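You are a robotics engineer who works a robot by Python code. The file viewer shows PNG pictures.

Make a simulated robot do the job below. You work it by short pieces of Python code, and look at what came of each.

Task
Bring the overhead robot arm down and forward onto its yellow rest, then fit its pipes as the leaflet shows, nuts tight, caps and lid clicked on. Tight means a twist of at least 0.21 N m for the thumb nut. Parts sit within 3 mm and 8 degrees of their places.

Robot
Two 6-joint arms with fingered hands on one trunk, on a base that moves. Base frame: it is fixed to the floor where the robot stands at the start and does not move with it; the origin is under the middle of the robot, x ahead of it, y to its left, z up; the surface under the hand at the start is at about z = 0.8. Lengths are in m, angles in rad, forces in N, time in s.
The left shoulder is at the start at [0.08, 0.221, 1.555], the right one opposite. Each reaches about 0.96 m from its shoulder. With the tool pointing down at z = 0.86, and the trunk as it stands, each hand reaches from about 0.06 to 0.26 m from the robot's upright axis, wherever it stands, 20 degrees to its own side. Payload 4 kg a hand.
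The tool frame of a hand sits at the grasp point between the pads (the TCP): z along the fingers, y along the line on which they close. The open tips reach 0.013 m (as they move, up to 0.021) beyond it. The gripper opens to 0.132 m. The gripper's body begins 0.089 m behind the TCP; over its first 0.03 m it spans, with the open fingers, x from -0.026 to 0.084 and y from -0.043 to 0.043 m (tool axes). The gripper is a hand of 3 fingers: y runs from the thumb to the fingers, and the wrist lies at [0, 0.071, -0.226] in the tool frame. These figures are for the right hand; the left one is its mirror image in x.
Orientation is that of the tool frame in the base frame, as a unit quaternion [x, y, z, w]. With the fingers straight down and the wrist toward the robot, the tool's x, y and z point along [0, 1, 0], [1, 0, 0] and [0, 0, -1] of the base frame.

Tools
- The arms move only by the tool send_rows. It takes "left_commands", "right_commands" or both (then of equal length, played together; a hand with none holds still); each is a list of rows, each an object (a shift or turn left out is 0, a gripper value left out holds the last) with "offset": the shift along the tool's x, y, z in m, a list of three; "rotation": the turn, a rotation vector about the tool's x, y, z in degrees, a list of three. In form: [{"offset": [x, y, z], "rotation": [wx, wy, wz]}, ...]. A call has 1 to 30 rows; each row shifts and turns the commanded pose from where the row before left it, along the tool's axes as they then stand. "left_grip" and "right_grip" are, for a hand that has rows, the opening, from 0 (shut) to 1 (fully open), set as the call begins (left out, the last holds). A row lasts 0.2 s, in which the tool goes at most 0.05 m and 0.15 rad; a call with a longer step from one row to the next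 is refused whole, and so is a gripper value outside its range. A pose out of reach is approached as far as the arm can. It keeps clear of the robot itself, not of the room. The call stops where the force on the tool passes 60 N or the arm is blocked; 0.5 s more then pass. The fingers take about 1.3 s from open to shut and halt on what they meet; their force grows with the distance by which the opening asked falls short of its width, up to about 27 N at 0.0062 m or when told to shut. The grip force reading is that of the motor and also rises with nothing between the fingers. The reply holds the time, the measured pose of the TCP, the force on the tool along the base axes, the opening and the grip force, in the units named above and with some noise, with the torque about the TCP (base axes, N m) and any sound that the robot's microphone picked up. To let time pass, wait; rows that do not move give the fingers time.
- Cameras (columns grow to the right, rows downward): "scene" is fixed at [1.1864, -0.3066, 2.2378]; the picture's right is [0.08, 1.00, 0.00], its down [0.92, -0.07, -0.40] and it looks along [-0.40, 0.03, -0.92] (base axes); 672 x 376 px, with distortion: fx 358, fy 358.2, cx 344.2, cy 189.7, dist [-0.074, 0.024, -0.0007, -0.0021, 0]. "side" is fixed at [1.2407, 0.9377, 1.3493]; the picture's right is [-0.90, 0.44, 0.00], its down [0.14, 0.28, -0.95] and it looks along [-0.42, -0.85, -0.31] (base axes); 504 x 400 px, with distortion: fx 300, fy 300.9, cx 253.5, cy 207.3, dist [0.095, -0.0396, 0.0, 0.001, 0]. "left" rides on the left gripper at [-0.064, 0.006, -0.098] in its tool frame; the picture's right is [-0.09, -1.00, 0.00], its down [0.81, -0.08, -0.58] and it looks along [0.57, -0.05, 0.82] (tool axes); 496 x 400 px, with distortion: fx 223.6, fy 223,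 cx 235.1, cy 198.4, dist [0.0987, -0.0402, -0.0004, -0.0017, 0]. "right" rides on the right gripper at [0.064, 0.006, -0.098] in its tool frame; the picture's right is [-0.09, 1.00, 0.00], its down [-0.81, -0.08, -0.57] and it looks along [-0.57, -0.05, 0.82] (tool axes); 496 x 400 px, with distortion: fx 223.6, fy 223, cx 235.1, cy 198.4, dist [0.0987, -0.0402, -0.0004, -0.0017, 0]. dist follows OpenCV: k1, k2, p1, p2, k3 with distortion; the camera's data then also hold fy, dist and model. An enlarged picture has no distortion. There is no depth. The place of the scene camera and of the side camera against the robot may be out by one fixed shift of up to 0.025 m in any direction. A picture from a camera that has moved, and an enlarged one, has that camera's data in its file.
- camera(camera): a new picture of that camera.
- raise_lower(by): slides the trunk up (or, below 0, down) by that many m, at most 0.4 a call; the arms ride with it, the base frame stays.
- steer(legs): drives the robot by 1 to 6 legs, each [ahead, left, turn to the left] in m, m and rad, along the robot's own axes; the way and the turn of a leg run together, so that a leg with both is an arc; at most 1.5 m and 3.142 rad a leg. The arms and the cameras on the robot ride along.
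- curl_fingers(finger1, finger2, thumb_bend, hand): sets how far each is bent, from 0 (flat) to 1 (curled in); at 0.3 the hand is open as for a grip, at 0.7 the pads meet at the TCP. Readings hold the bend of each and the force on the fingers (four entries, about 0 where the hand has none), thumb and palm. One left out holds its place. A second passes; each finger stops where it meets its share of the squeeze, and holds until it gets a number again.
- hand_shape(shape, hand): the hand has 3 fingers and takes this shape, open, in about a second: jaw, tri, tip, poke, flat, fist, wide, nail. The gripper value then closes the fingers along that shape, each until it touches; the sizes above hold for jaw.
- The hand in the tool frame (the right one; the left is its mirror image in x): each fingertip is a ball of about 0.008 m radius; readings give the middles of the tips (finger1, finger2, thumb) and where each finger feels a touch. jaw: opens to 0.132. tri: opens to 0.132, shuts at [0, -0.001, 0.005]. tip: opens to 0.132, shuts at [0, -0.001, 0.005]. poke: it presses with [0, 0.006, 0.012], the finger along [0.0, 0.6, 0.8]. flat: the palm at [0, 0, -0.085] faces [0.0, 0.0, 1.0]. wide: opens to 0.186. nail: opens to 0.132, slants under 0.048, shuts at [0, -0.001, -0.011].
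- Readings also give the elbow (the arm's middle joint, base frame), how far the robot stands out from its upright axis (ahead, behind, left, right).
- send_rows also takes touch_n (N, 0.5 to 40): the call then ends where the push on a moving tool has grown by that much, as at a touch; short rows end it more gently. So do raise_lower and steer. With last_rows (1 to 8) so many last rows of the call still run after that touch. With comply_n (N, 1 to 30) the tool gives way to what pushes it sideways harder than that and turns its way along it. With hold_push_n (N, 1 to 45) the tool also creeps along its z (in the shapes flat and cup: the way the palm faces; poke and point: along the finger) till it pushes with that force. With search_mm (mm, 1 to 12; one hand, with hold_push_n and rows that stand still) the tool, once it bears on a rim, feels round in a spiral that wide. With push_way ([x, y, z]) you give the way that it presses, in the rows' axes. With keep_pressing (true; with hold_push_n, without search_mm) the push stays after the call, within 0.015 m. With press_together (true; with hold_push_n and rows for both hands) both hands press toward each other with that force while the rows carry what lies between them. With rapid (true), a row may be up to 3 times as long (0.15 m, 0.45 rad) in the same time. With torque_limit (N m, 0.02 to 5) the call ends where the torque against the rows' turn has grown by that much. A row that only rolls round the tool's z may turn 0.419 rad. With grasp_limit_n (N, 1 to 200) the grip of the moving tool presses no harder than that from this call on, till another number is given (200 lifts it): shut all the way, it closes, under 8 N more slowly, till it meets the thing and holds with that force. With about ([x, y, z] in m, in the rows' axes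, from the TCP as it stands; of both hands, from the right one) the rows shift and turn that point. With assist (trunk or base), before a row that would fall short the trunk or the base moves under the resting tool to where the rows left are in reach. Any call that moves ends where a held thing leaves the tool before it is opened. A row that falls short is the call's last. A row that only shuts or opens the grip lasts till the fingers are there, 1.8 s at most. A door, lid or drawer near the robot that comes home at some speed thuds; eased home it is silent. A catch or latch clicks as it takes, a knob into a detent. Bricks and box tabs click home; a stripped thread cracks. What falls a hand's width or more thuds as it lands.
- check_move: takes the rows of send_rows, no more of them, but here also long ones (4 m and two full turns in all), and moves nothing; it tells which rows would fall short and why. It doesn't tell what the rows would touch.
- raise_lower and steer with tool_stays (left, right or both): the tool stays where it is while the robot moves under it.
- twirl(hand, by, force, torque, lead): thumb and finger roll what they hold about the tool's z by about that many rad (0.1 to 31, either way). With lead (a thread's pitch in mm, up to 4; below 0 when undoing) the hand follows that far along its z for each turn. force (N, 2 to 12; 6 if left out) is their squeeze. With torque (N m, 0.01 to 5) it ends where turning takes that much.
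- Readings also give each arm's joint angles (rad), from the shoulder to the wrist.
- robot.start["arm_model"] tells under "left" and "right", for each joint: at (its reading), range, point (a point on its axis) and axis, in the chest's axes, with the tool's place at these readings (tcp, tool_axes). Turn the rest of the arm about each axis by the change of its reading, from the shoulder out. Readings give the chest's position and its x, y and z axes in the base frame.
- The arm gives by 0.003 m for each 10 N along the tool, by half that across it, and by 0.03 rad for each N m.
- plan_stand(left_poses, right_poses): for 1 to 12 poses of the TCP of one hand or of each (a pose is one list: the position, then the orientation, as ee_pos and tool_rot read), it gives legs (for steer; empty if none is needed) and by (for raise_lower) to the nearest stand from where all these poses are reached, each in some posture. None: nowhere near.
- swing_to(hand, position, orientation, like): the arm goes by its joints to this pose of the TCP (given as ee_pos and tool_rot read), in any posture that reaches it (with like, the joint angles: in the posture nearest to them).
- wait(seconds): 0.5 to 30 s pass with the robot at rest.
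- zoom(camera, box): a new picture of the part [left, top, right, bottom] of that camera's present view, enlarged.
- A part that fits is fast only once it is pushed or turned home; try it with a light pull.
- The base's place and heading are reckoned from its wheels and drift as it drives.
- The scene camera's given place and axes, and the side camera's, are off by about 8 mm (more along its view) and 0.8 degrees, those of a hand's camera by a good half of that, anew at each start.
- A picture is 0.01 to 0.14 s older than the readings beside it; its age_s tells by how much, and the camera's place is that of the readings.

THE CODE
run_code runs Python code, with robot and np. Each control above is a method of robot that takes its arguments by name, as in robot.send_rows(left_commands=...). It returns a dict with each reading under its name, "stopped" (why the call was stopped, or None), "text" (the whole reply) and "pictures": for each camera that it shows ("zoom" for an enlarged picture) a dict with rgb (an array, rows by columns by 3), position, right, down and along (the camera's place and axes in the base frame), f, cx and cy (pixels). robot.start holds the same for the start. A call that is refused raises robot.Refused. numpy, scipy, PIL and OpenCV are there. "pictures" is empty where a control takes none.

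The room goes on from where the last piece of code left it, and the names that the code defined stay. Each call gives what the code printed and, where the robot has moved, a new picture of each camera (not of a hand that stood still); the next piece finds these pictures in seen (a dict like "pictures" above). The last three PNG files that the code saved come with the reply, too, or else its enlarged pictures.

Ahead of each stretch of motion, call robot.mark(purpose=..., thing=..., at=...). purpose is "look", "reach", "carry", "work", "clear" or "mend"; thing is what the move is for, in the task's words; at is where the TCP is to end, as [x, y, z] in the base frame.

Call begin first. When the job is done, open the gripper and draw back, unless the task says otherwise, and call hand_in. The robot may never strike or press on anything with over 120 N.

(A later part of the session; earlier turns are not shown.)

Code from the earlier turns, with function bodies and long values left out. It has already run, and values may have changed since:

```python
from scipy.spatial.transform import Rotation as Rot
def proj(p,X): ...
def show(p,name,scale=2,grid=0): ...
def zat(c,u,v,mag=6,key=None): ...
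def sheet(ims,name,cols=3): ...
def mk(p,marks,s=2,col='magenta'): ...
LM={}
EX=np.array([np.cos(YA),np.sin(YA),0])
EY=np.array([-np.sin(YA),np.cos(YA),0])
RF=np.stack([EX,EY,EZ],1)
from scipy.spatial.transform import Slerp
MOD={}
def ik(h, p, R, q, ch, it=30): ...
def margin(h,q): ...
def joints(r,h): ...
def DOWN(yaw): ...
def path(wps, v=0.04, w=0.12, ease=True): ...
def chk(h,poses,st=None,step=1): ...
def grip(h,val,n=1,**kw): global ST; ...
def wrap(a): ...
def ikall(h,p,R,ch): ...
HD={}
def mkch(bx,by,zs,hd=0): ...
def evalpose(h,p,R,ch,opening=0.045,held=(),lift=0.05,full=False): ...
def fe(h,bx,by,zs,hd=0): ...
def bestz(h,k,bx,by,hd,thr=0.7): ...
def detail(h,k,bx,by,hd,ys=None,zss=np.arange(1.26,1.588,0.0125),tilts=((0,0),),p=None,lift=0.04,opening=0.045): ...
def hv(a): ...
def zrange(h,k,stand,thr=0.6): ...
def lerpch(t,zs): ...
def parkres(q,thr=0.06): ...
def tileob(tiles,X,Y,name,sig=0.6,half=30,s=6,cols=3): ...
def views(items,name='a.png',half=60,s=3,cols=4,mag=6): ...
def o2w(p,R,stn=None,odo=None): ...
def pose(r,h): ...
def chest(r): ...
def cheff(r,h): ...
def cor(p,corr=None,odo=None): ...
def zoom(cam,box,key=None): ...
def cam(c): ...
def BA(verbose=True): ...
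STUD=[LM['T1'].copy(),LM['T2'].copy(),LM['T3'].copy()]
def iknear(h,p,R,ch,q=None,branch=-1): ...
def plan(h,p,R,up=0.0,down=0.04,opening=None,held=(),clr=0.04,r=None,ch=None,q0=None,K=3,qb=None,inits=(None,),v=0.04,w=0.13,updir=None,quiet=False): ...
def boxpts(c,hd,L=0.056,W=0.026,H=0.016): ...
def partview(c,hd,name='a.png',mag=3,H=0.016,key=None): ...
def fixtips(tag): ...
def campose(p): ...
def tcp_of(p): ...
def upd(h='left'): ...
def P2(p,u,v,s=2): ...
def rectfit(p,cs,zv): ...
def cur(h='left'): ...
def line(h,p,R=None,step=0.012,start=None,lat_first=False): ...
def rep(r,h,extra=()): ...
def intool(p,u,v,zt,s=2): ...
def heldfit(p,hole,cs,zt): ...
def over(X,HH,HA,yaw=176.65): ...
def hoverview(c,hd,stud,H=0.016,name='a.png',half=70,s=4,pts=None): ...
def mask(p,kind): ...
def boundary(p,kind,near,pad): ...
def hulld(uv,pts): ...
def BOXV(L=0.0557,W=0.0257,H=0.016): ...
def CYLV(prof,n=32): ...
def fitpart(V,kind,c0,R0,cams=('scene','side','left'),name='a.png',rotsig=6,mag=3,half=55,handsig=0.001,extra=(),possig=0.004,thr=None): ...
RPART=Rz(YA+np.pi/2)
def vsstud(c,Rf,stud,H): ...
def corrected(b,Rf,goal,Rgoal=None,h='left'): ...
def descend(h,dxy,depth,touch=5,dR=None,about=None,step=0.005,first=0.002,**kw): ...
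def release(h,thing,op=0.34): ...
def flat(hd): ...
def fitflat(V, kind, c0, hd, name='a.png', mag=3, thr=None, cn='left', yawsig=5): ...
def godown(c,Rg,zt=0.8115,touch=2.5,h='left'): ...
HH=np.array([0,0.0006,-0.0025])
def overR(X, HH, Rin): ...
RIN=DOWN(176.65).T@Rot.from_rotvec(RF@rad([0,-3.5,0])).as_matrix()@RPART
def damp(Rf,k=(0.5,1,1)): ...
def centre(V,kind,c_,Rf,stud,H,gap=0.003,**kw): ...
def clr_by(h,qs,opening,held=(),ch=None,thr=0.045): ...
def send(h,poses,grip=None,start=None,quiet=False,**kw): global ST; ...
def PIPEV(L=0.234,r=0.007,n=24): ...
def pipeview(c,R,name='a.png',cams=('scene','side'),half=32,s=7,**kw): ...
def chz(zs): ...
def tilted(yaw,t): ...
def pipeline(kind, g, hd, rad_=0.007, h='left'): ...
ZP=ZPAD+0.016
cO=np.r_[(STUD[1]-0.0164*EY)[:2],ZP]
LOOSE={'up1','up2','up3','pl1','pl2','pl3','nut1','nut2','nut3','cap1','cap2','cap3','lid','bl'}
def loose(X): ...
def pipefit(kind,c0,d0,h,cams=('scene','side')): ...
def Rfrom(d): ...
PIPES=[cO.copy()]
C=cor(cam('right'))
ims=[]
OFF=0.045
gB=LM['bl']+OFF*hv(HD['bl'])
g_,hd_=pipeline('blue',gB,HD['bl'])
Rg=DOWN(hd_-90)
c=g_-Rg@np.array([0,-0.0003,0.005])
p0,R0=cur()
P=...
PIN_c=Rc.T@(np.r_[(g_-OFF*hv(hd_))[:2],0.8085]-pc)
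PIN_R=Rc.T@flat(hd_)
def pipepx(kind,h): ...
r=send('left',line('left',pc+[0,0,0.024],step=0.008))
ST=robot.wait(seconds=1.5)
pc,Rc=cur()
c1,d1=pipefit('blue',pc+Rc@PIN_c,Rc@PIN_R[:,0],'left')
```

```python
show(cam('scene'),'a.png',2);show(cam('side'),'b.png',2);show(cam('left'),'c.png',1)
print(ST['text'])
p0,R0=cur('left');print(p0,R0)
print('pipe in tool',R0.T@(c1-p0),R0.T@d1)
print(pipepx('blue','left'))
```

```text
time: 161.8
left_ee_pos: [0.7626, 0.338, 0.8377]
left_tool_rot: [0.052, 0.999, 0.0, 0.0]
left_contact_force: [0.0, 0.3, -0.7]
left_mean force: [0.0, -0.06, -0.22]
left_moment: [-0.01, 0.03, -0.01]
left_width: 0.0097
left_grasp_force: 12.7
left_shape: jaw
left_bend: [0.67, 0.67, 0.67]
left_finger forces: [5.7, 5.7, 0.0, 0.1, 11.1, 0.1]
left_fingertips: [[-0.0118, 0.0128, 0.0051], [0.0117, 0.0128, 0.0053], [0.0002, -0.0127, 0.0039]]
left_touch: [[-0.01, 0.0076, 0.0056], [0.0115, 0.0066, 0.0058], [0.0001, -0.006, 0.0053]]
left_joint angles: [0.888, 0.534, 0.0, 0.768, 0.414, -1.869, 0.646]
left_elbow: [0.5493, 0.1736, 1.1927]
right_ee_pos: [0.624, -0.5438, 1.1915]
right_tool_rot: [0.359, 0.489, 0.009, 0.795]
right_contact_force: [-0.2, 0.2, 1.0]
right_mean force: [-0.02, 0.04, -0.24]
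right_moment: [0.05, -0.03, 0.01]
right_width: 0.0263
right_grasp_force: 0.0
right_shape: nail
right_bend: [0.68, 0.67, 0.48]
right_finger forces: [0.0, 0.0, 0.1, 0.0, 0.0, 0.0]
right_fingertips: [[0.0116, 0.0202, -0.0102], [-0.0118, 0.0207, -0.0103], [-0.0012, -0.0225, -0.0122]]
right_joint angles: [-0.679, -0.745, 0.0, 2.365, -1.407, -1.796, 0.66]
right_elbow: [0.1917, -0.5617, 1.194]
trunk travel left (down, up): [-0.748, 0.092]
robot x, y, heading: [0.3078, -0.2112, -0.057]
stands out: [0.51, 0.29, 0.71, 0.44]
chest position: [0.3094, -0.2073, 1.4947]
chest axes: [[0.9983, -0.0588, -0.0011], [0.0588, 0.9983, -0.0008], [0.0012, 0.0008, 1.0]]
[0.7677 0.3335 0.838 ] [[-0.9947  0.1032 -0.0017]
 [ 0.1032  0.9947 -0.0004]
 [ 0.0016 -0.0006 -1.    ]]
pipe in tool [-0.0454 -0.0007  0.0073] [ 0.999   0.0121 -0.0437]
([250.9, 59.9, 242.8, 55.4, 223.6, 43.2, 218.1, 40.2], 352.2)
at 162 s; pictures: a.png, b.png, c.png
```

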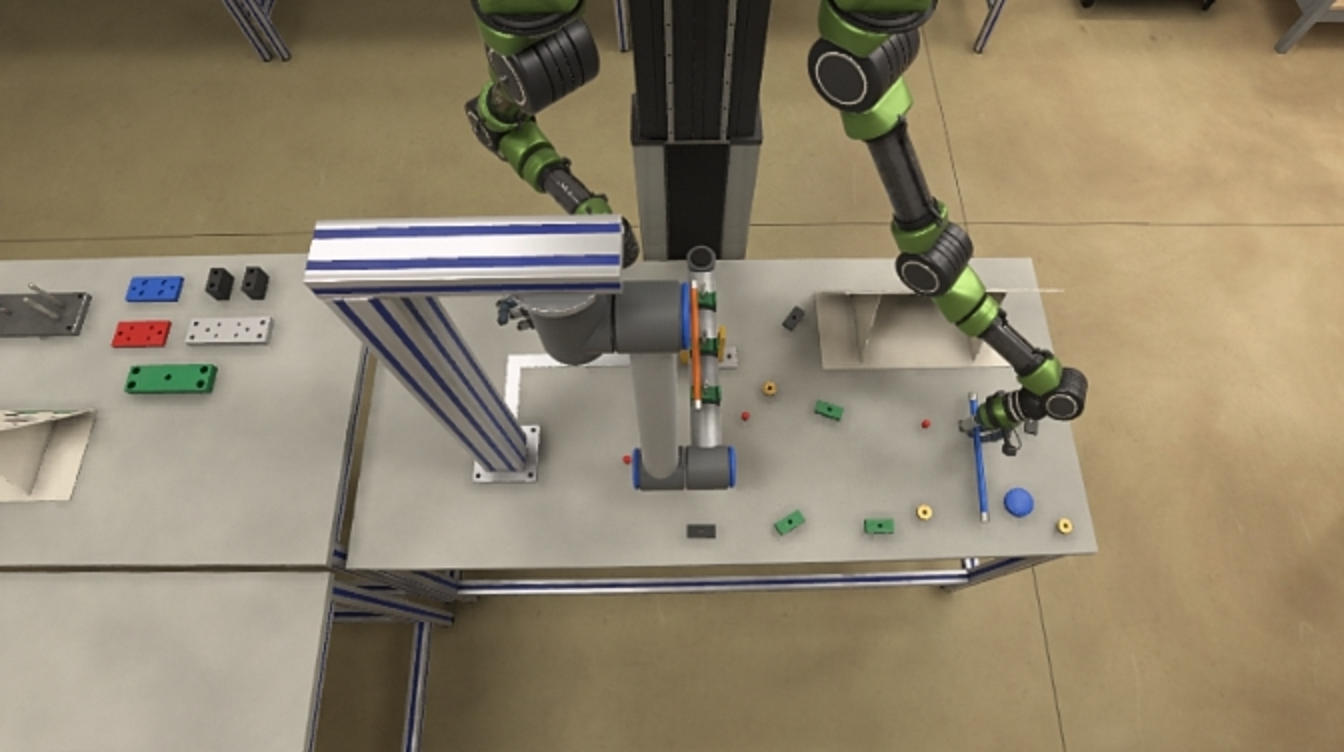

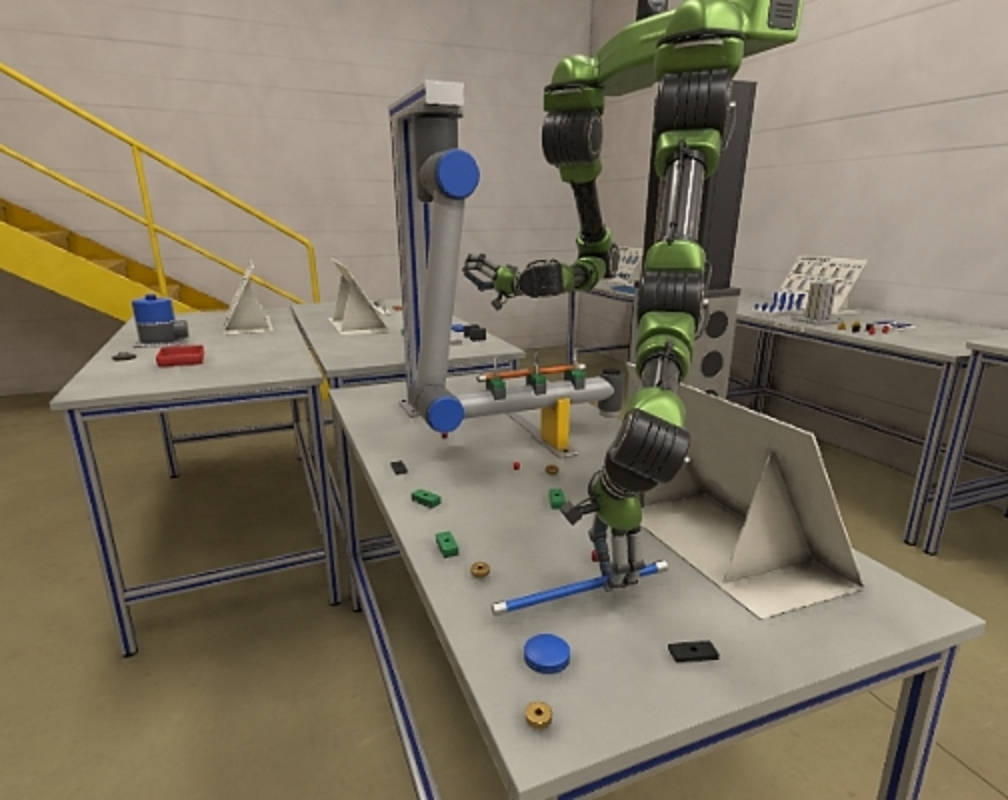

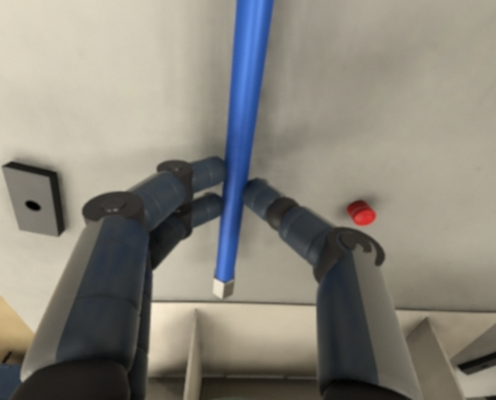

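```python
pc_t=R0.T@(c1-p0);pd_t=R0.T@d1
HB=[(pc_t+t*pd_t,0.01) for t in np.linspace(-0.13,0.13,11)]
cB=np.r_[(STUD[1]+0.0164*EY)[:2],ZP]
def pipeR(R,pd_t):
    # smallest turn that puts the held pipe's axis along the forearm
    d=R@pd_t;g=EX*np.sign(d@EX);ax=np.cross(d,g);return Rot.from_rotvec(ax/np.linalg.norm(ax)*np.arcsin(np.linalg.norm(ax))).as_matrix()@R
Rb=pipeR(tilted(86.65,-15),pd_t);pb=cB-Rb@pc_t
print(cB,pb,Rb)
ch=cheff(ST,'left')
for t in(0,-8,-15,-20):
    R_=pipeR(tilted(86.65,t),pd_t);print(t,evalpose('left',cB-R_@pc_t,R_,ch,0.018,(),full=True))
```

```text
[ 0.591  -0.2046  0.985 ] [ 0.5455 -0.2004  0.9901] [[-0.9986  0.0443  0.0285]
 [ 0.0354  0.9648 -0.2604]
 [-0.0391 -0.2591 -0.9651]]
0 (np.float64(-0.027551764943841567), array([-0.734 , -0.5089,  2.387 ,  0.4778, -1.3639,  2.327 ]), (-0.001, 0, 'finger', 'pipes'), np.float64(0.4900190105234128), np.float64(2.1770452542521808))
-8 (np.float64(-0.006445925771751161), array([-0.5951, -0.5771,  2.3873,  0.664 , -1.2903,  2.1516]), (-0.0, 0, 'finger', 'pipes'), np.float64(0.574825889869937), np.float64(2.1773390013859037))
-15 (np.float64(0.037222833674635525), array([-0.4567, -0.6231,  2.368 ,  0.8464, -1.2759,  1.9753]), (0.001, 0, 'finger', 'pipes'), np.float64(0.5288459956426039), np.float64(2.158049354839563))
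-20 (np.float64(0.08059379446947057), array([-0.3517, -0.6462,  2.3436,  0.9768, -1.2981,  1.8496]), (0.002, 0, 'finger', 'pipes'), np.float64(0.505702446762287), np.float64(2.1336094954843894))
at 162 s; pictures: none, as the robot has not moved
```

```python
qb=iknear('left',pb,Rb,ch,np.array([-0.4567,-0.6231,2.368,0.8464,-1.2759,1.9753]))
def trace(h,P,ch=None,q0=None):
    ch=ch or cheff(ST,h);q=joints(ST,h) if q0 is None else q0;qs=[]
    for a_ in P:
        q,e=ik(h,*a_,q,ch);qs.append(q)
        if e>1e-3:print('ik err',e)
    return np.array(qs)
hov=pb+[0,0,0.016]
Rm=Slerp([0,1],Rot.from_matrix([R0,Rb]))
wps=[(p0,R0),(np.array([0.768,0.32,0.89]),R0),(np.array([0.755,0.17,0.97]),Rm(0.25).as_matrix()),(np.array([0.70,0.0,1.03]),Rm(0.6).as_matrix()),(np.array([0.585,-0.125,1.04]),Rm(0.95).as_matrix()),(hov+[0,0.012,0.012],Rb),(hov,Rb)]
P=path(wps,v=0.025,w=0.06);qs=trace('left',P)
print(len(P),clr_by('left',qs,0.0097,HB,thr=0.06))
print(np.array([margin('left',q) for q in qs]).min(0),np.abs(np.diff(qs,axis=0)).max(0))
for a,q in list(zip(P,qs))[::3]:print(a[0],q.round(2))
```

```text
29 {'table': (0.027, 0, 'held'), 'leaflet': (0.018, 8, 'elbow'), 'ovfore': (0.032, 28, 'held'), 'ovwr': (0.041, 28, 'held'), 'stud': (0.003, 28, 'held'), 'stack': (0.006, 28, 'held'), 'loose': (0.047, 0, 'held'), 'pipes': (0.012, 28, 'finger'), 'column': (0.005, 22, 'elbow')}
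[ 0.9836  0.5192  0.0741  1.8509 -0.251   0.9886] [0.1407 0.0627 0.1409 0.0434 0.1344 0.07  ]
[0.7679 0.3318 0.8514] [ 0.88  0.51  0.85  0.42 -1.92  0.67]
[0.7671 0.2976 0.9138] [ 0.85  0.39  1.23  0.51 -2.14  0.85]
[0.7619 0.232  0.9462] [ 0.77  0.26  1.5   0.64 -2.23  1.05]
[0.7541 0.1639 0.9726] [ 0.67  0.15  1.72  0.76 -2.26  1.25]
[0.739  0.0978 1.0008] [ 0.57  0.05  1.92  0.89 -2.25  1.46]
[0.7151 0.0322 1.0236] [ 0.46 -0.06  2.1   0.97 -2.2   1.63]
[ 0.6788 -0.0304  1.0336] [ 0.33 -0.2   2.25  1.01 -2.1   1.75]
[ 0.626  -0.0813  1.0385] [ 0.21 -0.38  2.39  1.01 -1.97  1.8 ]
[ 0.5767 -0.1356  1.0391] [-0.03 -0.56  2.48  0.96 -1.72  1.86]
[ 0.5455 -0.1939  1.0134] [-0.42 -0.63  2.44  0.85 -1.35  2.  ]
at 162 s; pictures: none, as the robot has not moved
```

```python
P,qs=plan('left',hov,Rb,up=0.02,down=0.012,opening=0.0097,held=HB,clr=0.05,qb=qb,v=0.025,w=0.07,K=4)
print(clr_by('left',qs,0.0097,HB,thr=0.06))
for a,q in list(zip(P,qs))[::2]:print(a[0],q.round(2),(a[1]@pd_t).round(2),a[1][:,2].round(2))
print(MOD['left']['rng'])
```

```text
rows 48 len 0.834 free (0.003, 40, 'held', 'stud') all (0.002, 46, 'held', 'stud') margin [0.98 0.53 0.11 2.03 0.07 0.54] |j6|min 1.31 qend [-0.46 -0.62  2.41  0.84 -1.31  2.01] zmax 1.017
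{'table': (0.028, 0, 'held'), 'leaflet': (0.034, 22, 'elbow'), 'ovup': (0.055, 22, 'wrist'), 'ovel': (0.046, 22, 'palm'), 'ovfore': (0.032, 47, 'held'), 'ovwr': (0.041, 47, 'held'), 'stud': (0.002, 46, 'held'), 'stack': (0.006, 47, 'held'), 'loose': (0.047, 0, 'held'), 'pipes': (0.012, 47, 'finger'), 'column': (0.048, 32, 'elbow')}
[0.7672 0.3323 0.8514] [ 0.89  0.51  0.85  0.42 -1.92  0.67] [-0.99  0.11  0.04] [ 0. -0. -1.]
[0.7981 0.3193 0.8733] [ 0.8   0.47  0.99  0.42 -1.91  0.84] [-1.    0.05  0.06] [-0.02  0.09 -1.  ]
[0.8325 0.2873 0.8893] [ 0.68  0.45  1.09  0.41 -1.86  1.03] [-1.   -0.01  0.09] [-0.05  0.17 -0.98]
[0.8567 0.2469 0.9047] [ 0.55  0.43  1.17  0.36 -1.83  1.24] [-0.99 -0.09  0.13] [-0.11  0.27 -0.96]
[0.8653 0.2081 0.9129] [ 0.42  0.42  1.2   0.27 -1.82  1.42] [-0.97 -0.15  0.19] [-0.19  0.36 -0.91]
[0.865  0.1781 0.9183] [ 0.31  0.42  1.19  0.17 -1.83  1.56] [-0.95 -0.2   0.25] [-0.27  0.45 -0.85]
[0.861  0.1513 0.9242] [ 0.21  0.43  1.17  0.07 -1.84  1.68] [-0.93 -0.25  0.28] [-0.34  0.54 -0.77]
[0.8554 0.1252 0.9316] [ 0.11  0.43  1.15 -0.04 -1.85  1.79] [-0.91 -0.3   0.29] [-0.38  0.63 -0.68]
[0.8481 0.0973 0.9404] [ 0.01  0.42  1.14 -0.15 -1.86  1.9 ] [-0.9  -0.34  0.27] [-0.39  0.72 -0.58]
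[0.837  0.0644 0.949 ] [-0.1   0.39  1.17 -0.25 -1.87  2.  ] [-0.91 -0.36  0.2 ] [-0.37  0.8  -0.48]
[0.8146 0.0238 0.9531] [-0.23  0.3   1.29 -0.33 -1.86  2.11] [-0.94 -0.33  0.08] [-0.29  0.85 -0.44]
[ 0.7752 -0.0053  0.9522] [-0.33  0.14  1.53 -0.32 -1.84  2.18] [-0.95 -0.3  -0.02] [-0.21  0.84 -0.49]
[ 0.7264 -0.0124  0.9546] [-0.36 -0.02  1.78 -0.25 -1.83  2.24] [-0.95 -0.31 -0.06] [-0.17  0.78 -0.6 ]
[ 0.6773 -0.0087  0.9608] [-0.34 -0.15  1.97 -0.15 -1.84  2.31] [-0.92 -0.38 -0.05] [-0.21  0.7  -0.69]
[ 0.6314 -0.0057  0.9688] [-0.3  -0.26  2.13 -0.04 -1.86  2.38] [-0.89 -0.46  0.01] [-0.27  0.6  -0.75]
[ 0.59   -0.0098  0.9782] [-0.25 -0.36  2.25  0.08 -1.87  2.44] [-0.85 -0.52  0.09] [-0.33  0.49 -0.81]
[ 0.5582 -0.0245  0.9875] [-0.21 -0.44  2.35  0.22 -1.85  2.46] [-0.84 -0.52  0.17] [-0.35  0.37 -0.86]
[ 0.5443 -0.0467  0.9927] [-0.21 -0.5   2.41  0.35 -1.8   2.44] [-0.86 -0.46  0.21] [-0.31  0.27 -0.91]
[ 0.5414 -0.0703  0.995 ] [-0.23 -0.53  2.44  0.44 -1.74  2.4 ] [-0.9  -0.37  0.22] [-0.26  0.18 -0.95]
[ 0.5422 -0.0948  0.9969] [-0.27 -0.56  2.45  0.53 -1.67  2.34] [-0.94 -0.27  0.2 ] [-0.2   0.11 -0.98]
[ 0.544  -0.1204  0.9996] [-0.31 -0.57  2.45  0.6  -1.59  2.27] [-0.97 -0.18  0.17] [-0.13  0.02 -0.99]
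[ 0.5447 -0.1475  1.0041] [-0.36 -0.59  2.45  0.68 -1.51  2.2 ] [-0.99 -0.08  0.13] [-0.08 -0.07 -0.99]
[ 0.5425 -0.1762  1.0113] [-0.41 -0.6   2.45  0.76 -1.43  2.13] [-1.    0.    0.08] [-0.03 -0.16 -0.99]
[ 0.5457 -0.2006  1.0173] [-0.46 -0.61  2.44  0.83 -1.33  2.04] [-1.    0.06 -0.  ] [ 0.03 -0.26 -0.96]
[[-1.8675  1.8675]
 [-1.1519  2.1642]
 [ 0.0349  2.5656]
 [-2.8623  2.8623]
 [-2.0071  2.0071]
 [-3.002   3.002 ]]
at 162 s; pictures: none, as the robot has not moved
```

```python
def chup(ch,dz): return (ch[0]+[0,0,dz],ch[1])
ch2=chup(ch,0.088)
print(evalpose('left',pb,Rb,ch2,0.018,(),full=True))
qb2=iknear('left',pb,Rb,ch2,qb)
P,qs=plan('left',hov,Rb,up=0.0,down=0.012,opening=0.0097,held=HB,clr=0.04,qb=qb2,v=0.025,w=0.07,K=3,ch=ch2)
print(clr_by('left',qs,0.0097,HB,thr=0.06,ch=ch2))
for a,q in list(zip(P,qs))[::2]:print(a[0],q.round(2),(a[1]@pd_t).round(2),a[1][:,2].round(2))
```

```text
(np.float64(0.036747278395508204), array([-0.4566, -0.6081,  2.1043,  0.9223, -1.1176,  1.7687]), (0.001, 0, 'finger', 'pipes'), np.float64(0.527556770511397), np.float64(1.8943015707178157))
rows 28 len 0.623 free (0.003, 40, 'held', 'stud') all (0.002, 26, 'held', 'stud') margin [1.   0.53 0.21 1.96 0.14 1.07] |j6|min 1.14 qend [-0.46 -0.62  2.15  0.91 -1.14  1.81] zmax 1.051
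{'ovfore': (0.032, 27, 'held'), 'ovwr': (0.041, 27, 'held'), 'stud': (0.002, 26, 'held'), 'stack': (0.006, 27, 'held'), 'pipes': (0.012, 27, 'finger'), 'column': (0.037, 17, 'elbow')}
[0.7672 0.3198 0.9219] [ 0.86  0.48  0.85  0.42 -1.87  0.69] [-0.99  0.1   0.05] [-0.    0.02 -1.  ]
[0.7603 0.2718 0.9172] [ 0.78  0.31  1.11  0.42 -1.87  0.84] [-1.    0.06  0.07] [-0.02  0.09 -1.  ]
[0.7485 0.2247 0.9224] [ 0.69  0.17  1.33  0.42 -1.87  0.98] [-1.    0.03  0.09] [-0.04  0.14 -0.99]
[0.7354 0.1786 0.9324] [ 0.59  0.06  1.5   0.41 -1.87  1.11] [-0.99  0.01  0.11] [-0.07  0.19 -0.98]
[0.7226 0.1327 0.9435] [ 0.47 -0.03  1.63  0.4  -1.87  1.25] [-0.99  0.01  0.15] [-0.1   0.23 -0.97]
[0.7082 0.0874 0.9549] [ 0.32 -0.1   1.73  0.38 -1.86  1.38] [-0.98  0.02  0.18] [-0.12  0.27 -0.95]
[0.6891 0.0442 0.9677] [ 0.18 -0.17  1.84  0.38 -1.85  1.52] [-0.98  0.02  0.19] [-0.13  0.31 -0.94]
[0.6638 0.0058 0.9841] [ 0.05 -0.26  1.96  0.39 -1.82  1.65] [-0.99  0.02  0.16] [-0.11  0.32 -0.94]
[ 0.6344 -0.0275  1.0046] [-0.06 -0.36  2.1   0.42 -1.77  1.76] [-0.99  0.02  0.12] [-0.07  0.29 -0.95]
[ 0.6041 -0.0586  1.0271] [-0.16 -0.46  2.24  0.46 -1.7   1.86] [-1.    0.02  0.08] [-0.03  0.23 -0.97]
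[ 0.5758 -0.093   1.0469] [-0.26 -0.55  2.34  0.54 -1.6   1.92] [-1.    0.04  0.04] [ 0.01  0.13 -0.99]
[ 0.5582 -0.1307  1.0501] [-0.34 -0.61  2.35  0.64 -1.47  1.93] [-1.    0.06  0.01] [ 0.03 -0.01 -1.  ]
[ 0.5497 -0.1681  1.0377] [-0.4  -0.62  2.29  0.77 -1.32  1.9 ] [-1.    0.07  0.  ] [ 0.03 -0.14 -0.99]
[ 0.5455 -0.2005  1.0159] [-0.46 -0.62  2.19  0.9  -1.16  1.83] [-1.    0.06  0.  ] [ 0.03 -0.26 -0.96]
at 162 s; pictures: none, as the robot has not moved
```

```python
hov=pb+[0,0,0.016]+0.003*EY
robot.mark(purpose='carry',thing='blue pipe',at=pb.round(3).tolist())
ST=robot.raise_lower(by=0.088);rep(ST,'left',('finger forces','touch'));print(ST['chest position'],pipepx('blue','left'))
ok=ST['left_width']>0.009 and not ST['stopped']
if ok:
    P,qs=plan('left',hov,Rb,up=0.0,down=0.012,opening=0.0097,held=HB,clr=0.04,qb=qb2,v=0.025,w=0.07,K=3)
    print(clr_by('left',qs,0.0097,HB,thr=0.06))
    for a,q in list(zip(P,qs))[::3]:print(a[0],q.round(2),(a[1]@pd_t).round(2),a[1][:,2].round(2))
    print(chk('left',P,st=cur('left')))
```

```text
t 163.3 | left [0.7662 0.3327 0.9252] F [-0.2, -1.1, 0.1] mean None M [-0.02, 0.04, -0.02] w 0.0097 gf 13.5 ('finger forces', [5.8, 5.6, 0.0, 0.0, 11.1, 0.0]) ('touch', [[-0.0108, 0.0067, 0.0063], [0.0114, 0.0068, 0.0056], [-0.0003, -0.0069, 0.0049]]) | 
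[0.3097, -0.2065, 1.5835] ([251.3, 59.6, 243.2, 55.0, 223.5, 42.9, 217.8, 40.2], 351.4)
rows 28 len 0.618 free (0.006, 40, 'held', 'stud') all (0.006, 26, 'held', 'stud') margin [1.   0.53 0.21 1.95 0.14 1.08] |j6|min 1.16 qend [-0.43 -0.62  2.16  0.91 -1.16  1.79] zmax 1.05
{'leaflet': (0.059, 15, 'held'), 'ovfore': (0.033, 27, 'held'), 'ovwr': (0.042, 27, 'held'), 'stud': (0.006, 26, 'held'), 'stack': (0.006, 27, 'held'), 'pipes': (0.014, 27, 'finger'), 'column': (0.037, 17, 'elbow')}
[0.766  0.3198 0.9215] [ 0.86  0.48  0.84  0.41 -1.87  0.69] [-0.99  0.1   0.05] [-0.    0.02 -1.  ]
[0.7533 0.2482 0.919 ] [ 0.74  0.23  1.23  0.42 -1.87  0.9 ] [-1.    0.05  0.08] [-0.03  0.12 -0.99]
[0.7338 0.1791 0.933 ] [ 0.59  0.05  1.5   0.41 -1.87  1.1 ] [-0.99  0.02  0.11] [-0.06  0.19 -0.98]
[0.7142 0.1106 0.9499] [ 0.4  -0.07  1.69  0.38 -1.87  1.31] [-0.99  0.02  0.16] [-0.11  0.26 -0.96]
[0.6878 0.0449 0.9684] [ 0.18 -0.18  1.84  0.37 -1.85  1.51] [-0.98  0.03  0.18] [-0.12  0.32 -0.94]
[ 0.6486 -0.0108  0.9947] [-0.01 -0.31  2.04  0.39 -1.79  1.7 ] [-0.99  0.03  0.14] [-0.08  0.32 -0.95]
[ 0.6038 -0.0585  1.0276] [-0.16 -0.46  2.24  0.46 -1.7   1.85] [-1.    0.03  0.07] [-0.02  0.24 -0.97]
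[ 0.5656 -0.112   1.0498] [-0.3  -0.59  2.36  0.59 -1.54  1.92] [-1.    0.06  0.02] [ 0.03  0.06 -1.  ]
[ 0.5499 -0.1666  1.0364] [-0.39 -0.62  2.29  0.77 -1.33  1.88] [-1.    0.08 -0.  ] [ 0.03 -0.14 -0.99]
[ 0.5457 -0.1974  1.0061] [-0.43 -0.62  2.16  0.91 -1.16  1.79] [-1.    0.06 -0.  ] [ 0.03 -0.26 -0.97]
every row is in reach
at 163 s; pictures: scene, right, left, side, 518_zoom.png
```

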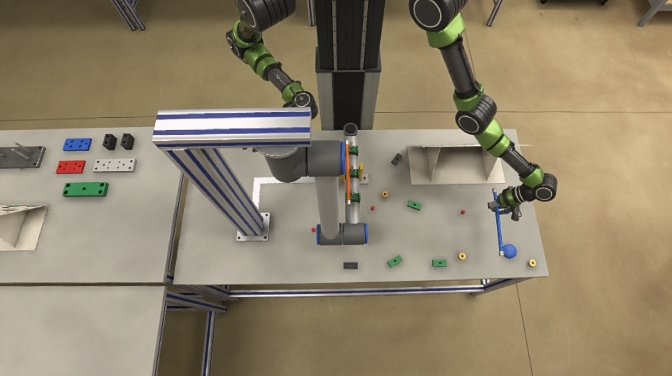

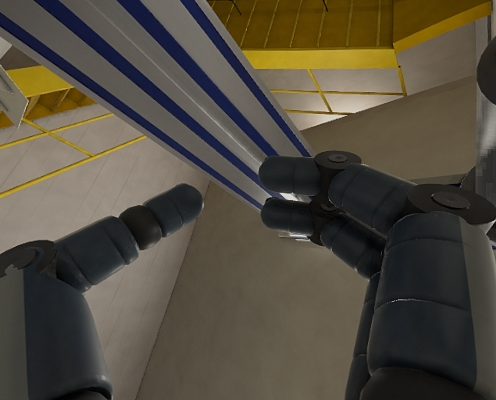

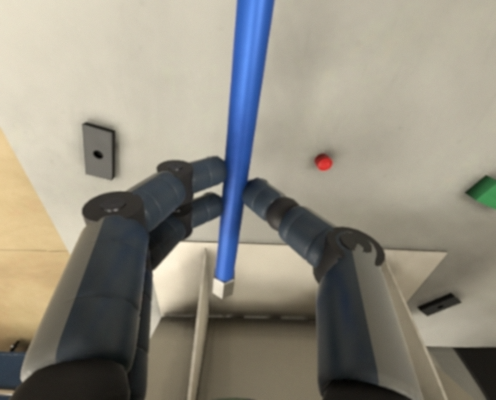

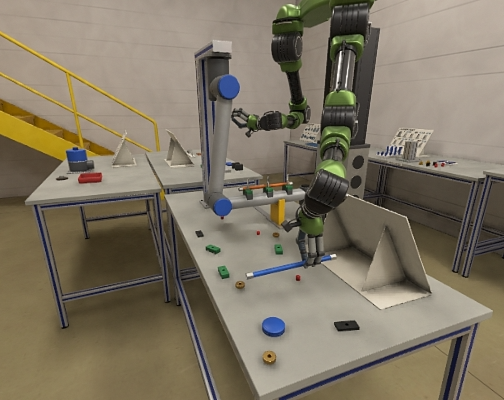

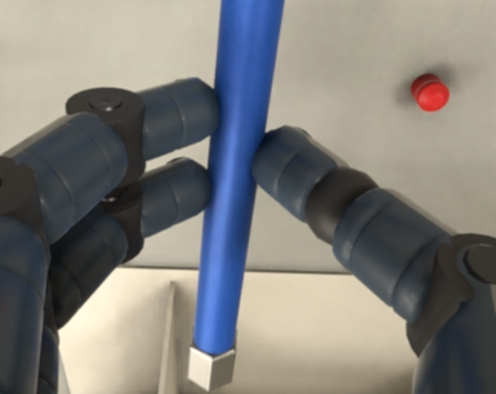

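```python
send('left',P)
print(ST['left_finger forces'],ST['left_touch'],pipepx('blue','left'))
p1,R1=cur('left');cg=p1+R1@pc_t;dg=R1@pd_t
cf,df=pipefit('blue',cg,dg,'left')
print('guess vs seat',(RF.T@(cg-cB)*1000).round(1),'fit',(RF.T@(cf-cB)*1000).round(1),RF.T@df)
pipeview(cf,Rfrom(df),L=0.2688)
```

```text
t 169.9 | left [ 0.5453 -0.1969  1.0085] F [-0.9, -0.2, -1.0] mean None M [-0.04, 0.0, 0.03] w 0.0089 gf 13.2 | 
   at [ 0.5454 -0.1992  1.008 ] err [-0.3 -1.8  1.9] mm [ 0.3  -0.23  0.17] deg
[5.1, 5.6, 0.0, 0.0, 10.7, 0.0] [[-0.0104, 0.0065, 0.0061], [0.0118, 0.0059, 0.0066], [0.0003, -0.0071, 0.0048]] ([251.8, 56.6, 244.8, 52.6, 227.1, 43.2, 222.1, 40.9], 356.8)
scene 40; side 25; left 22; rms 0.47 hand off 0.2
guess vs seat [-0.2  1.4 18.1] fit [-0.2  1.2 15. ] [-0.9992  0.001   0.04  ]
at 170 s; pictures: scene, left, side, a.png
```

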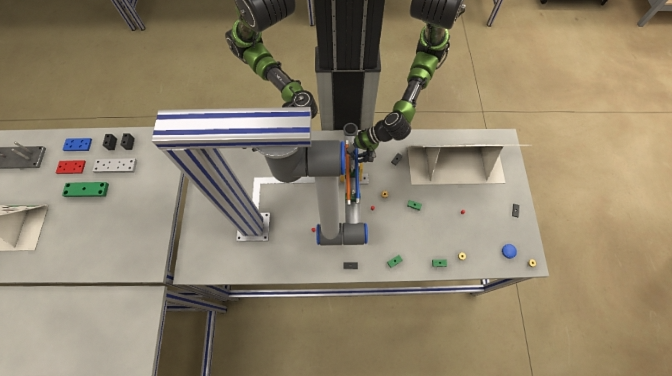

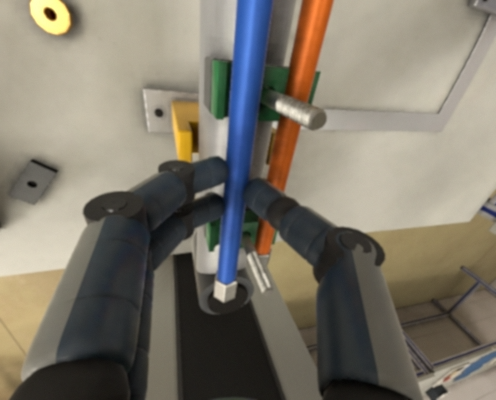

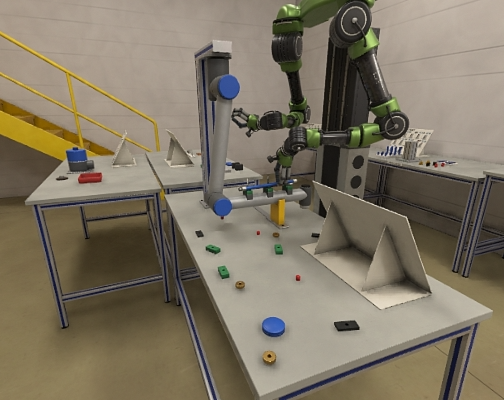

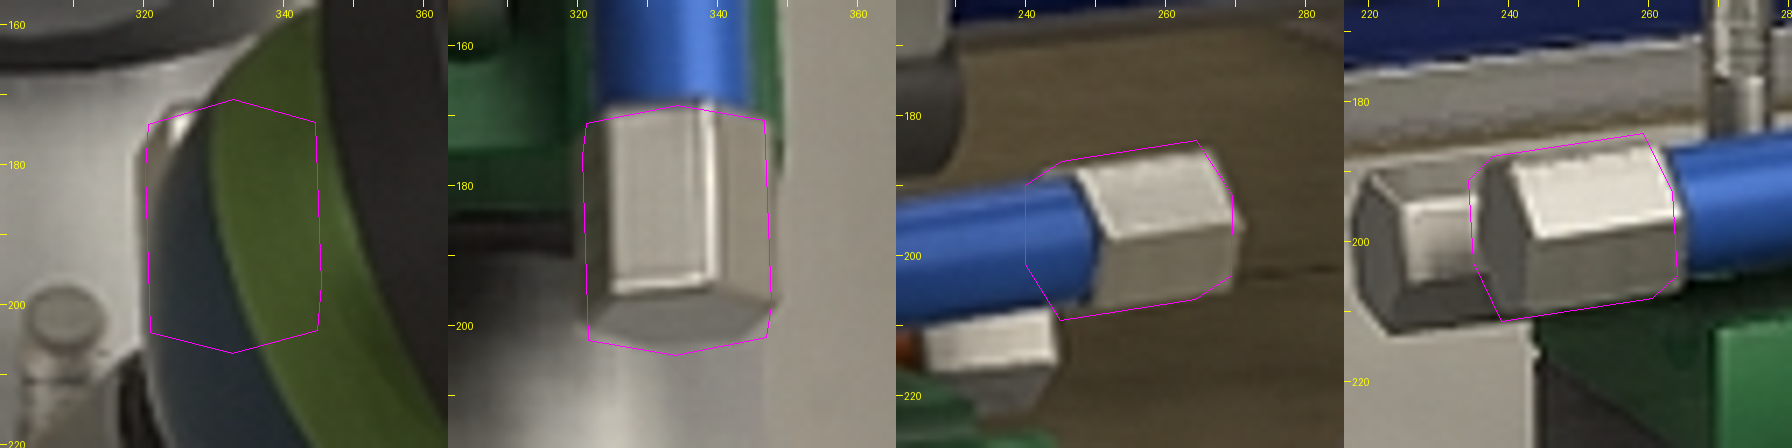

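```python
ax=np.cross(df,-EX);dR=Rot.from_rotvec(ax).as_matrix()
robot.mark(purpose='carry',thing='blue pipe',at=(p1+[0,0,-0.017]).round(3).tolist())
descend('left',-0.0012*EY+0.0005*EX,0.019,touch=2.0,dR=dR,about=cf,step=0.003,first=0.003)
print(ST['left_finger forces'],ST['left_touch'],pipepx('blue','left'))
cf2,df2=pipefit('blue',cB,-EX,'left');print('fit',(RF.T@(cf2-cB)*1000).round(1),RF.T@df2)
pipeview(cB,Rfrom(-EX),L=0.2688)
```

```text
t 172.1 | left [ 0.5448 -0.199   0.9909] F [-1.0, 0.4, 1.3] mean None M [0.02, 0.03, -0.01] w 0.009 gf 13.3 | stopped in row 8 (left hand): the force on the tool changed by as much as was asked; the commanded pose now lies on the row's line, as far along as the tool got
   at [ 0.545  -0.1997  0.9914] err [-0.5  0.7  4.2] mm [ 0.01  0.15 -0.14] deg
   went down 16.6 mm
[5.8, 6.0, 0.0, 0.0, 11.8, 0.0] [[-0.0113, 0.006, 0.0055], [0.0115, 0.0065, 0.0054], [0.0002, -0.0069, 0.0049]] ([251.7, 58.4, 244.9, 52.2, 226.7, 42.8, 221.8, 41.9], 357.2)
scene 41; side 15; left 24; rms 0.52 hand off 0.6
fit [0.  1.  0.2] [-1.      0.004   0.0016]
at 172 s; pictures: scene, left, side, a.png
```

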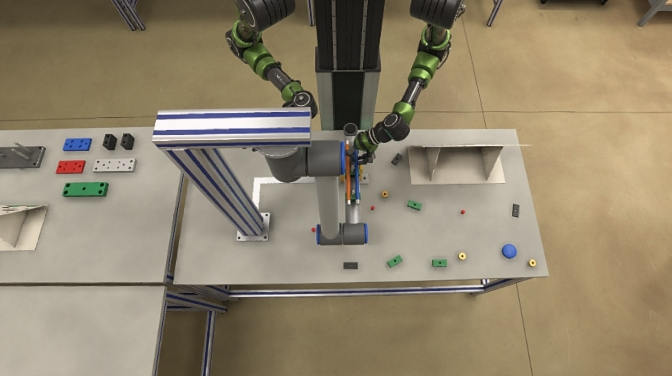

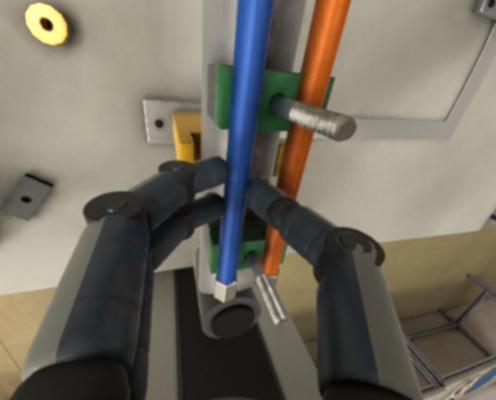

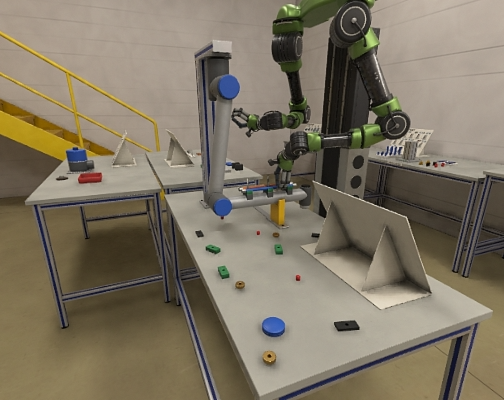

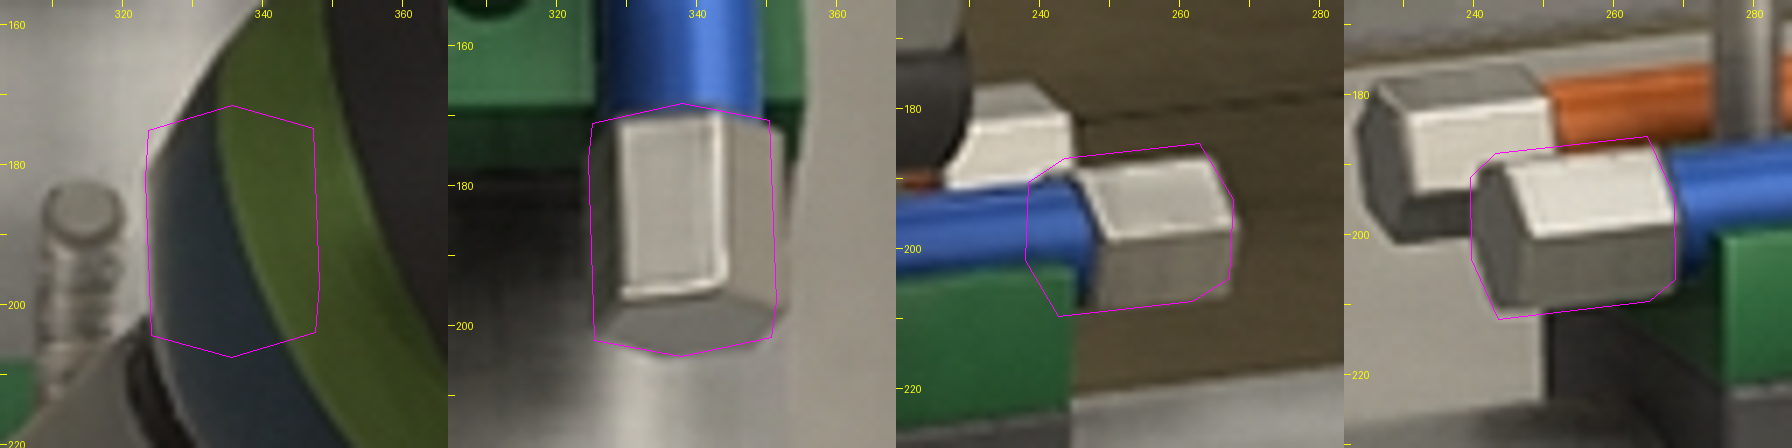

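```python
chN=cheff(ST,'left');zN=ST['chest position'][2];print(zN,chN)
def chat(z): return chup(chN,z-zN)
PIPES.append(cB)
def opts(h,p,R,zs,op=0.045,lift=0.04):
    for z in zs:
        ch=chat(z)
        for q in ikall(h,p,R,ch):
            if q[4]>0:continue
            m=margin(h,q)
            c=ikall(h,p+[0,0,lift],R,ch);q2=min(c,key=lambda x:np.abs(x-q).max()) if c else None
            m2=margin(h,q2) if q2 is not None and np.abs(q2-q).max()<0.7 else np.full(6,-1)
            cl=clr_by(h,[q],op,ch=ch,thr=0.03);cl={k:v for k,v in cl.items() if v[2]!='finger'}
            if m.min()>0.0: print('   z',z,q.round(2),'m',m.min().round(2),int(m.argmin()),'lift m',m2.min().round(2),int(m2.argmin()),cl)
for i in range(3):
    for yw in(176.65,-3.35):
        print('stud',i,yw);opts('left',np.r_[STUD[i][:2],1.003],DOWN(yw),(1.585,1.52,1.46),lift=0.055)
for k in('up1','up2','up3'):
    for yw in(HD[k]-90,HD[k]+90):
        print(k,yw);opts('left',np.r_[LM[k][:2],0.818],DOWN(yw),(1.585,1.52,1.46,1.42))
print(HH,RIN,RPART)
```

```text
1.5822 (array([ 0.3169, -0.215 ,  1.5821]), array([[ 0.9983,  0.0581,  0.0001],
       [-0.0581,  0.9983, -0.0002],
       [-0.0001,  0.0002,  1.    ]]))
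stud 0 176.65
   z 1.585 [-1.45 -0.45  2.13 -0.69 -1.57 -1.73] m 0.42 0 lift m 0.29 2 {}
   z 1.52 [-1.44 -0.44  2.31 -0.7  -1.72 -1.86] m 0.26 2 lift m 0.12 2 {}
   z 1.46 [-1.44 -0.38  2.45 -0.73 -1.87 -1.99] m 0.11 2 lift m -0.02 4 {}
stud 0 -3.35
stud 1 176.65
   z 1.585 [-1.03 -0.36  2.06 -0.6  -1.34 -2.08] m 0.5 2 lift m 0.35 2 {}
   z 1.52 [-1.03 -0.34  2.24 -0.58 -1.51 -2.19] m 0.33 2 lift m 0.2 2 {}
   z 1.46 [-1.03 -0.28  2.38 -0.58 -1.67 -2.3 ] m 0.19 2 lift m 0.08 2 {}
stud 1 -3.35
stud 2 176.65
   z 1.585 [-0.75 -0.19  1.92 -0.48 -1.23 -2.34] m 0.64 2 lift m 0.5 2 {}
   z 1.52 [-0.75 -0.16  2.09 -0.46 -1.4  -2.44] m 0.48 2 lift m 0.36 2 {}
   z 1.46 [-0.75 -0.1   2.22 -0.45 -1.57 -2.52] m 0.35 2 lift m 0.25 2 {}
stud 2 -3.35
up1 -24.63866029105897
   z 1.585 [ 0.08  0.01  1.16 -0.29 -1.81 -0.43] m 0.2 4 lift m 0.07 4 {}
up1 155.36133970894105
   z 1.585 [ 0.36 -0.3   1.45  0.7  -0.73  1.98] m 0.86 1 lift m 0.81 1 {'leaflet': (-0.019, 0, 'fore')}
   z 1.52 [ 0.36 -0.37  1.71  0.59 -0.88  2.14] m 0.78 1 lift m 0.71 2 {'leaflet': (-0.034, 0, 'fore'), 'column': (0.017, 0, 'elbow')}
   z 1.46 [ 0.36 -0.41  1.92  0.53 -1.02  2.24] m 0.65 2 lift m 0.52 2 {'leaflet': (-0.04, 0, 'fore'), 'column': (0.003, 0, 'elbow')}
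   z 1.42 [ 0.36 -0.42  2.05  0.5  -1.12  2.31] m 0.52 2 lift m 0.4 2 {'leaflet': (-0.044, 0, 'fore'), 'column': (-0.001, 0, 'elbow')}
up2 26.312291849287746
   z 1.46 [-0.02  0.66  0.59  0.35 -1.86  0.53] m 0.15 4 lift m -0.02 4 {}
up2 206.31229184928776
   z 1.585 [-0.18  0.42  0.58 -0.82 -0.6  -1.84] m 0.55 2 lift m 0.87 2 {}
   z 1.52 [-0.18  0.27  1.04 -0.59 -0.83 -2.14] m 0.86 5 lift m 0.76 5 {}
   z 1.46 [-0.18  0.21  1.29 -0.51 -1.   -2.28] m 0.73 5 lift m 0.66 5 {'leaflet': (0.004, 0, 'elbow')}
   z 1.42 [-0.18  0.2   1.43 -0.48 -1.11 -2.34] m 0.66 5 lift m 0.6 5 {'leaflet': (-0.009, 0, 'elbow')}
up3 -5.510850027990202
   z 1.42 [ 0.21  0.79  0.46 -0.17 -1.94 -0.26] m 0.07 4 lift m -1 0 {}
up3 174.48914997200978
   z 1.585 [ 0.29  0.54  0.37  0.72 -0.32  2.19] m 0.34 2 lift m 0.47 5 {}
   z 1.52 [ 0.29  0.32  0.96  0.35 -0.64  2.6 ] m 0.4 5 lift m 0.33 5 {}
   z 1.46 [ 0.29  0.26  1.23  0.28 -0.84  2.7 ] m 0.3 5 lift m 0.26 5 {'leaflet': (-0.014, 0, 'elbow')}
   z 1.42 [ 0.29  0.25  1.37  0.25 -0.96  2.74] m 0.26 5 lift m 0.23 5 {'leaflet': (-0.046, 0, 'elbow')}
[ 0.      0.0006 -0.0025] [[-1.      0.      0.    ]
 [ 0.      0.9981  0.061 ]
 [ 0.      0.061  -0.9981]] [[ 0.0584 -0.9983  0.    ]
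 [ 0.9983  0.0584  0.    ]
 [ 0.      0.      1.    ]]
at 172 s; pictures: none, as the robot has not moved
```

```python
robot.mark(purpose='clear',thing='blue pipe',at=(cur('left')[0]+[0,0.006,0.025]).round(3).tolist())
grip('left',0.0175/0.132,n=2)
p1,R1=cur('left')
send('left',[(p1-R1[:,2]*d,R1) for d in(0.006,0.016,0.026)],start=(p1,R1))
cf2,df2=pipefit('blue',cB,-EX,'left');print('fit',(RF.T@(cf2-cB)*1000).round(1),RF.T@df2)
pipeview(cB,Rfrom(-EX),L=0.2688)
g3=np.r_[LM['up3'][:2],0.818];R3=tilted(HD['up3']+90,3.0)
for z in(1.585,1.56,1.54):
    for dz in(0,0.03):
        print(z,dz,[q.round(2) for q in ikall('left',g3+[0,0,dz],R3,chat(z))])
```

```text
t 173.3 | left [ 0.5447 -0.1991  0.9907] F [0.1, 0.5, 1.0] mean [-0.04, 0.19, 0.47] M [0.0, 0.01, -0.02] w 0.0156 gf 0.1 ('finger forces', [0.1, 0.0, 0.0, 0.1, 0.1, 0.0]) ('fingertips', [[-0.0124, 0.016, 0.0049], [0.012, 0.0163, 0.0047], [-0.0005, -0.0186, 0.0043]]) | 
t 174.4 | left [ 0.5429 -0.1922  1.0167] F [0.2, 0.7, 0.3] mean None M [-0.02, -0.02, 0.01] w 0.0161 gf 0.0 | 
   at [ 0.5421 -0.1924  1.0155] err [-1.1  0.7 -0.5] mm [-0.08  0.05  0.04] deg
scene 40; side 15; left 25; rms 0.5 hand off 0.0
fit [-0.   0.6 -0. ] [-1.      0.0046 -0.0015]
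1.585 0 []
1.585 0.03 [array([ 0.28,  0.43,  0.68, -2.76,  0.53, -0.59]), array([ 0.28,  0.43,  0.68,  0.38, -0.53,  2.55])]
1.56 0 [array([ 0.28,  0.45,  0.63, -2.74,  0.5 , -0.61]), array([ 0.28,  0.45,  0.63,  0.4 , -0.5 ,  2.53])]
1.56 0.03 [array([ 0.28,  0.37,  0.86, -2.82,  0.64, -0.52]), array([ 0.28,  0.37,  0.86,  0.32, -0.64,  2.62])]
1.54 0 [array([ 0.28,  0.39,  0.79, -2.8 ,  0.6 , -0.54]), array([ 0.28,  0.39,  0.79,  0.34, -0.6 ,  2.6 ])]
1.54 0.03 [array([ 0.28,  0.34,  0.97, -2.85,  0.72, -0.48]), array([ 0.28,  0.34,  0.97,  0.29, -0.72,  2.66])]
at 174 s; pictures: scene, left, side, a.png
```

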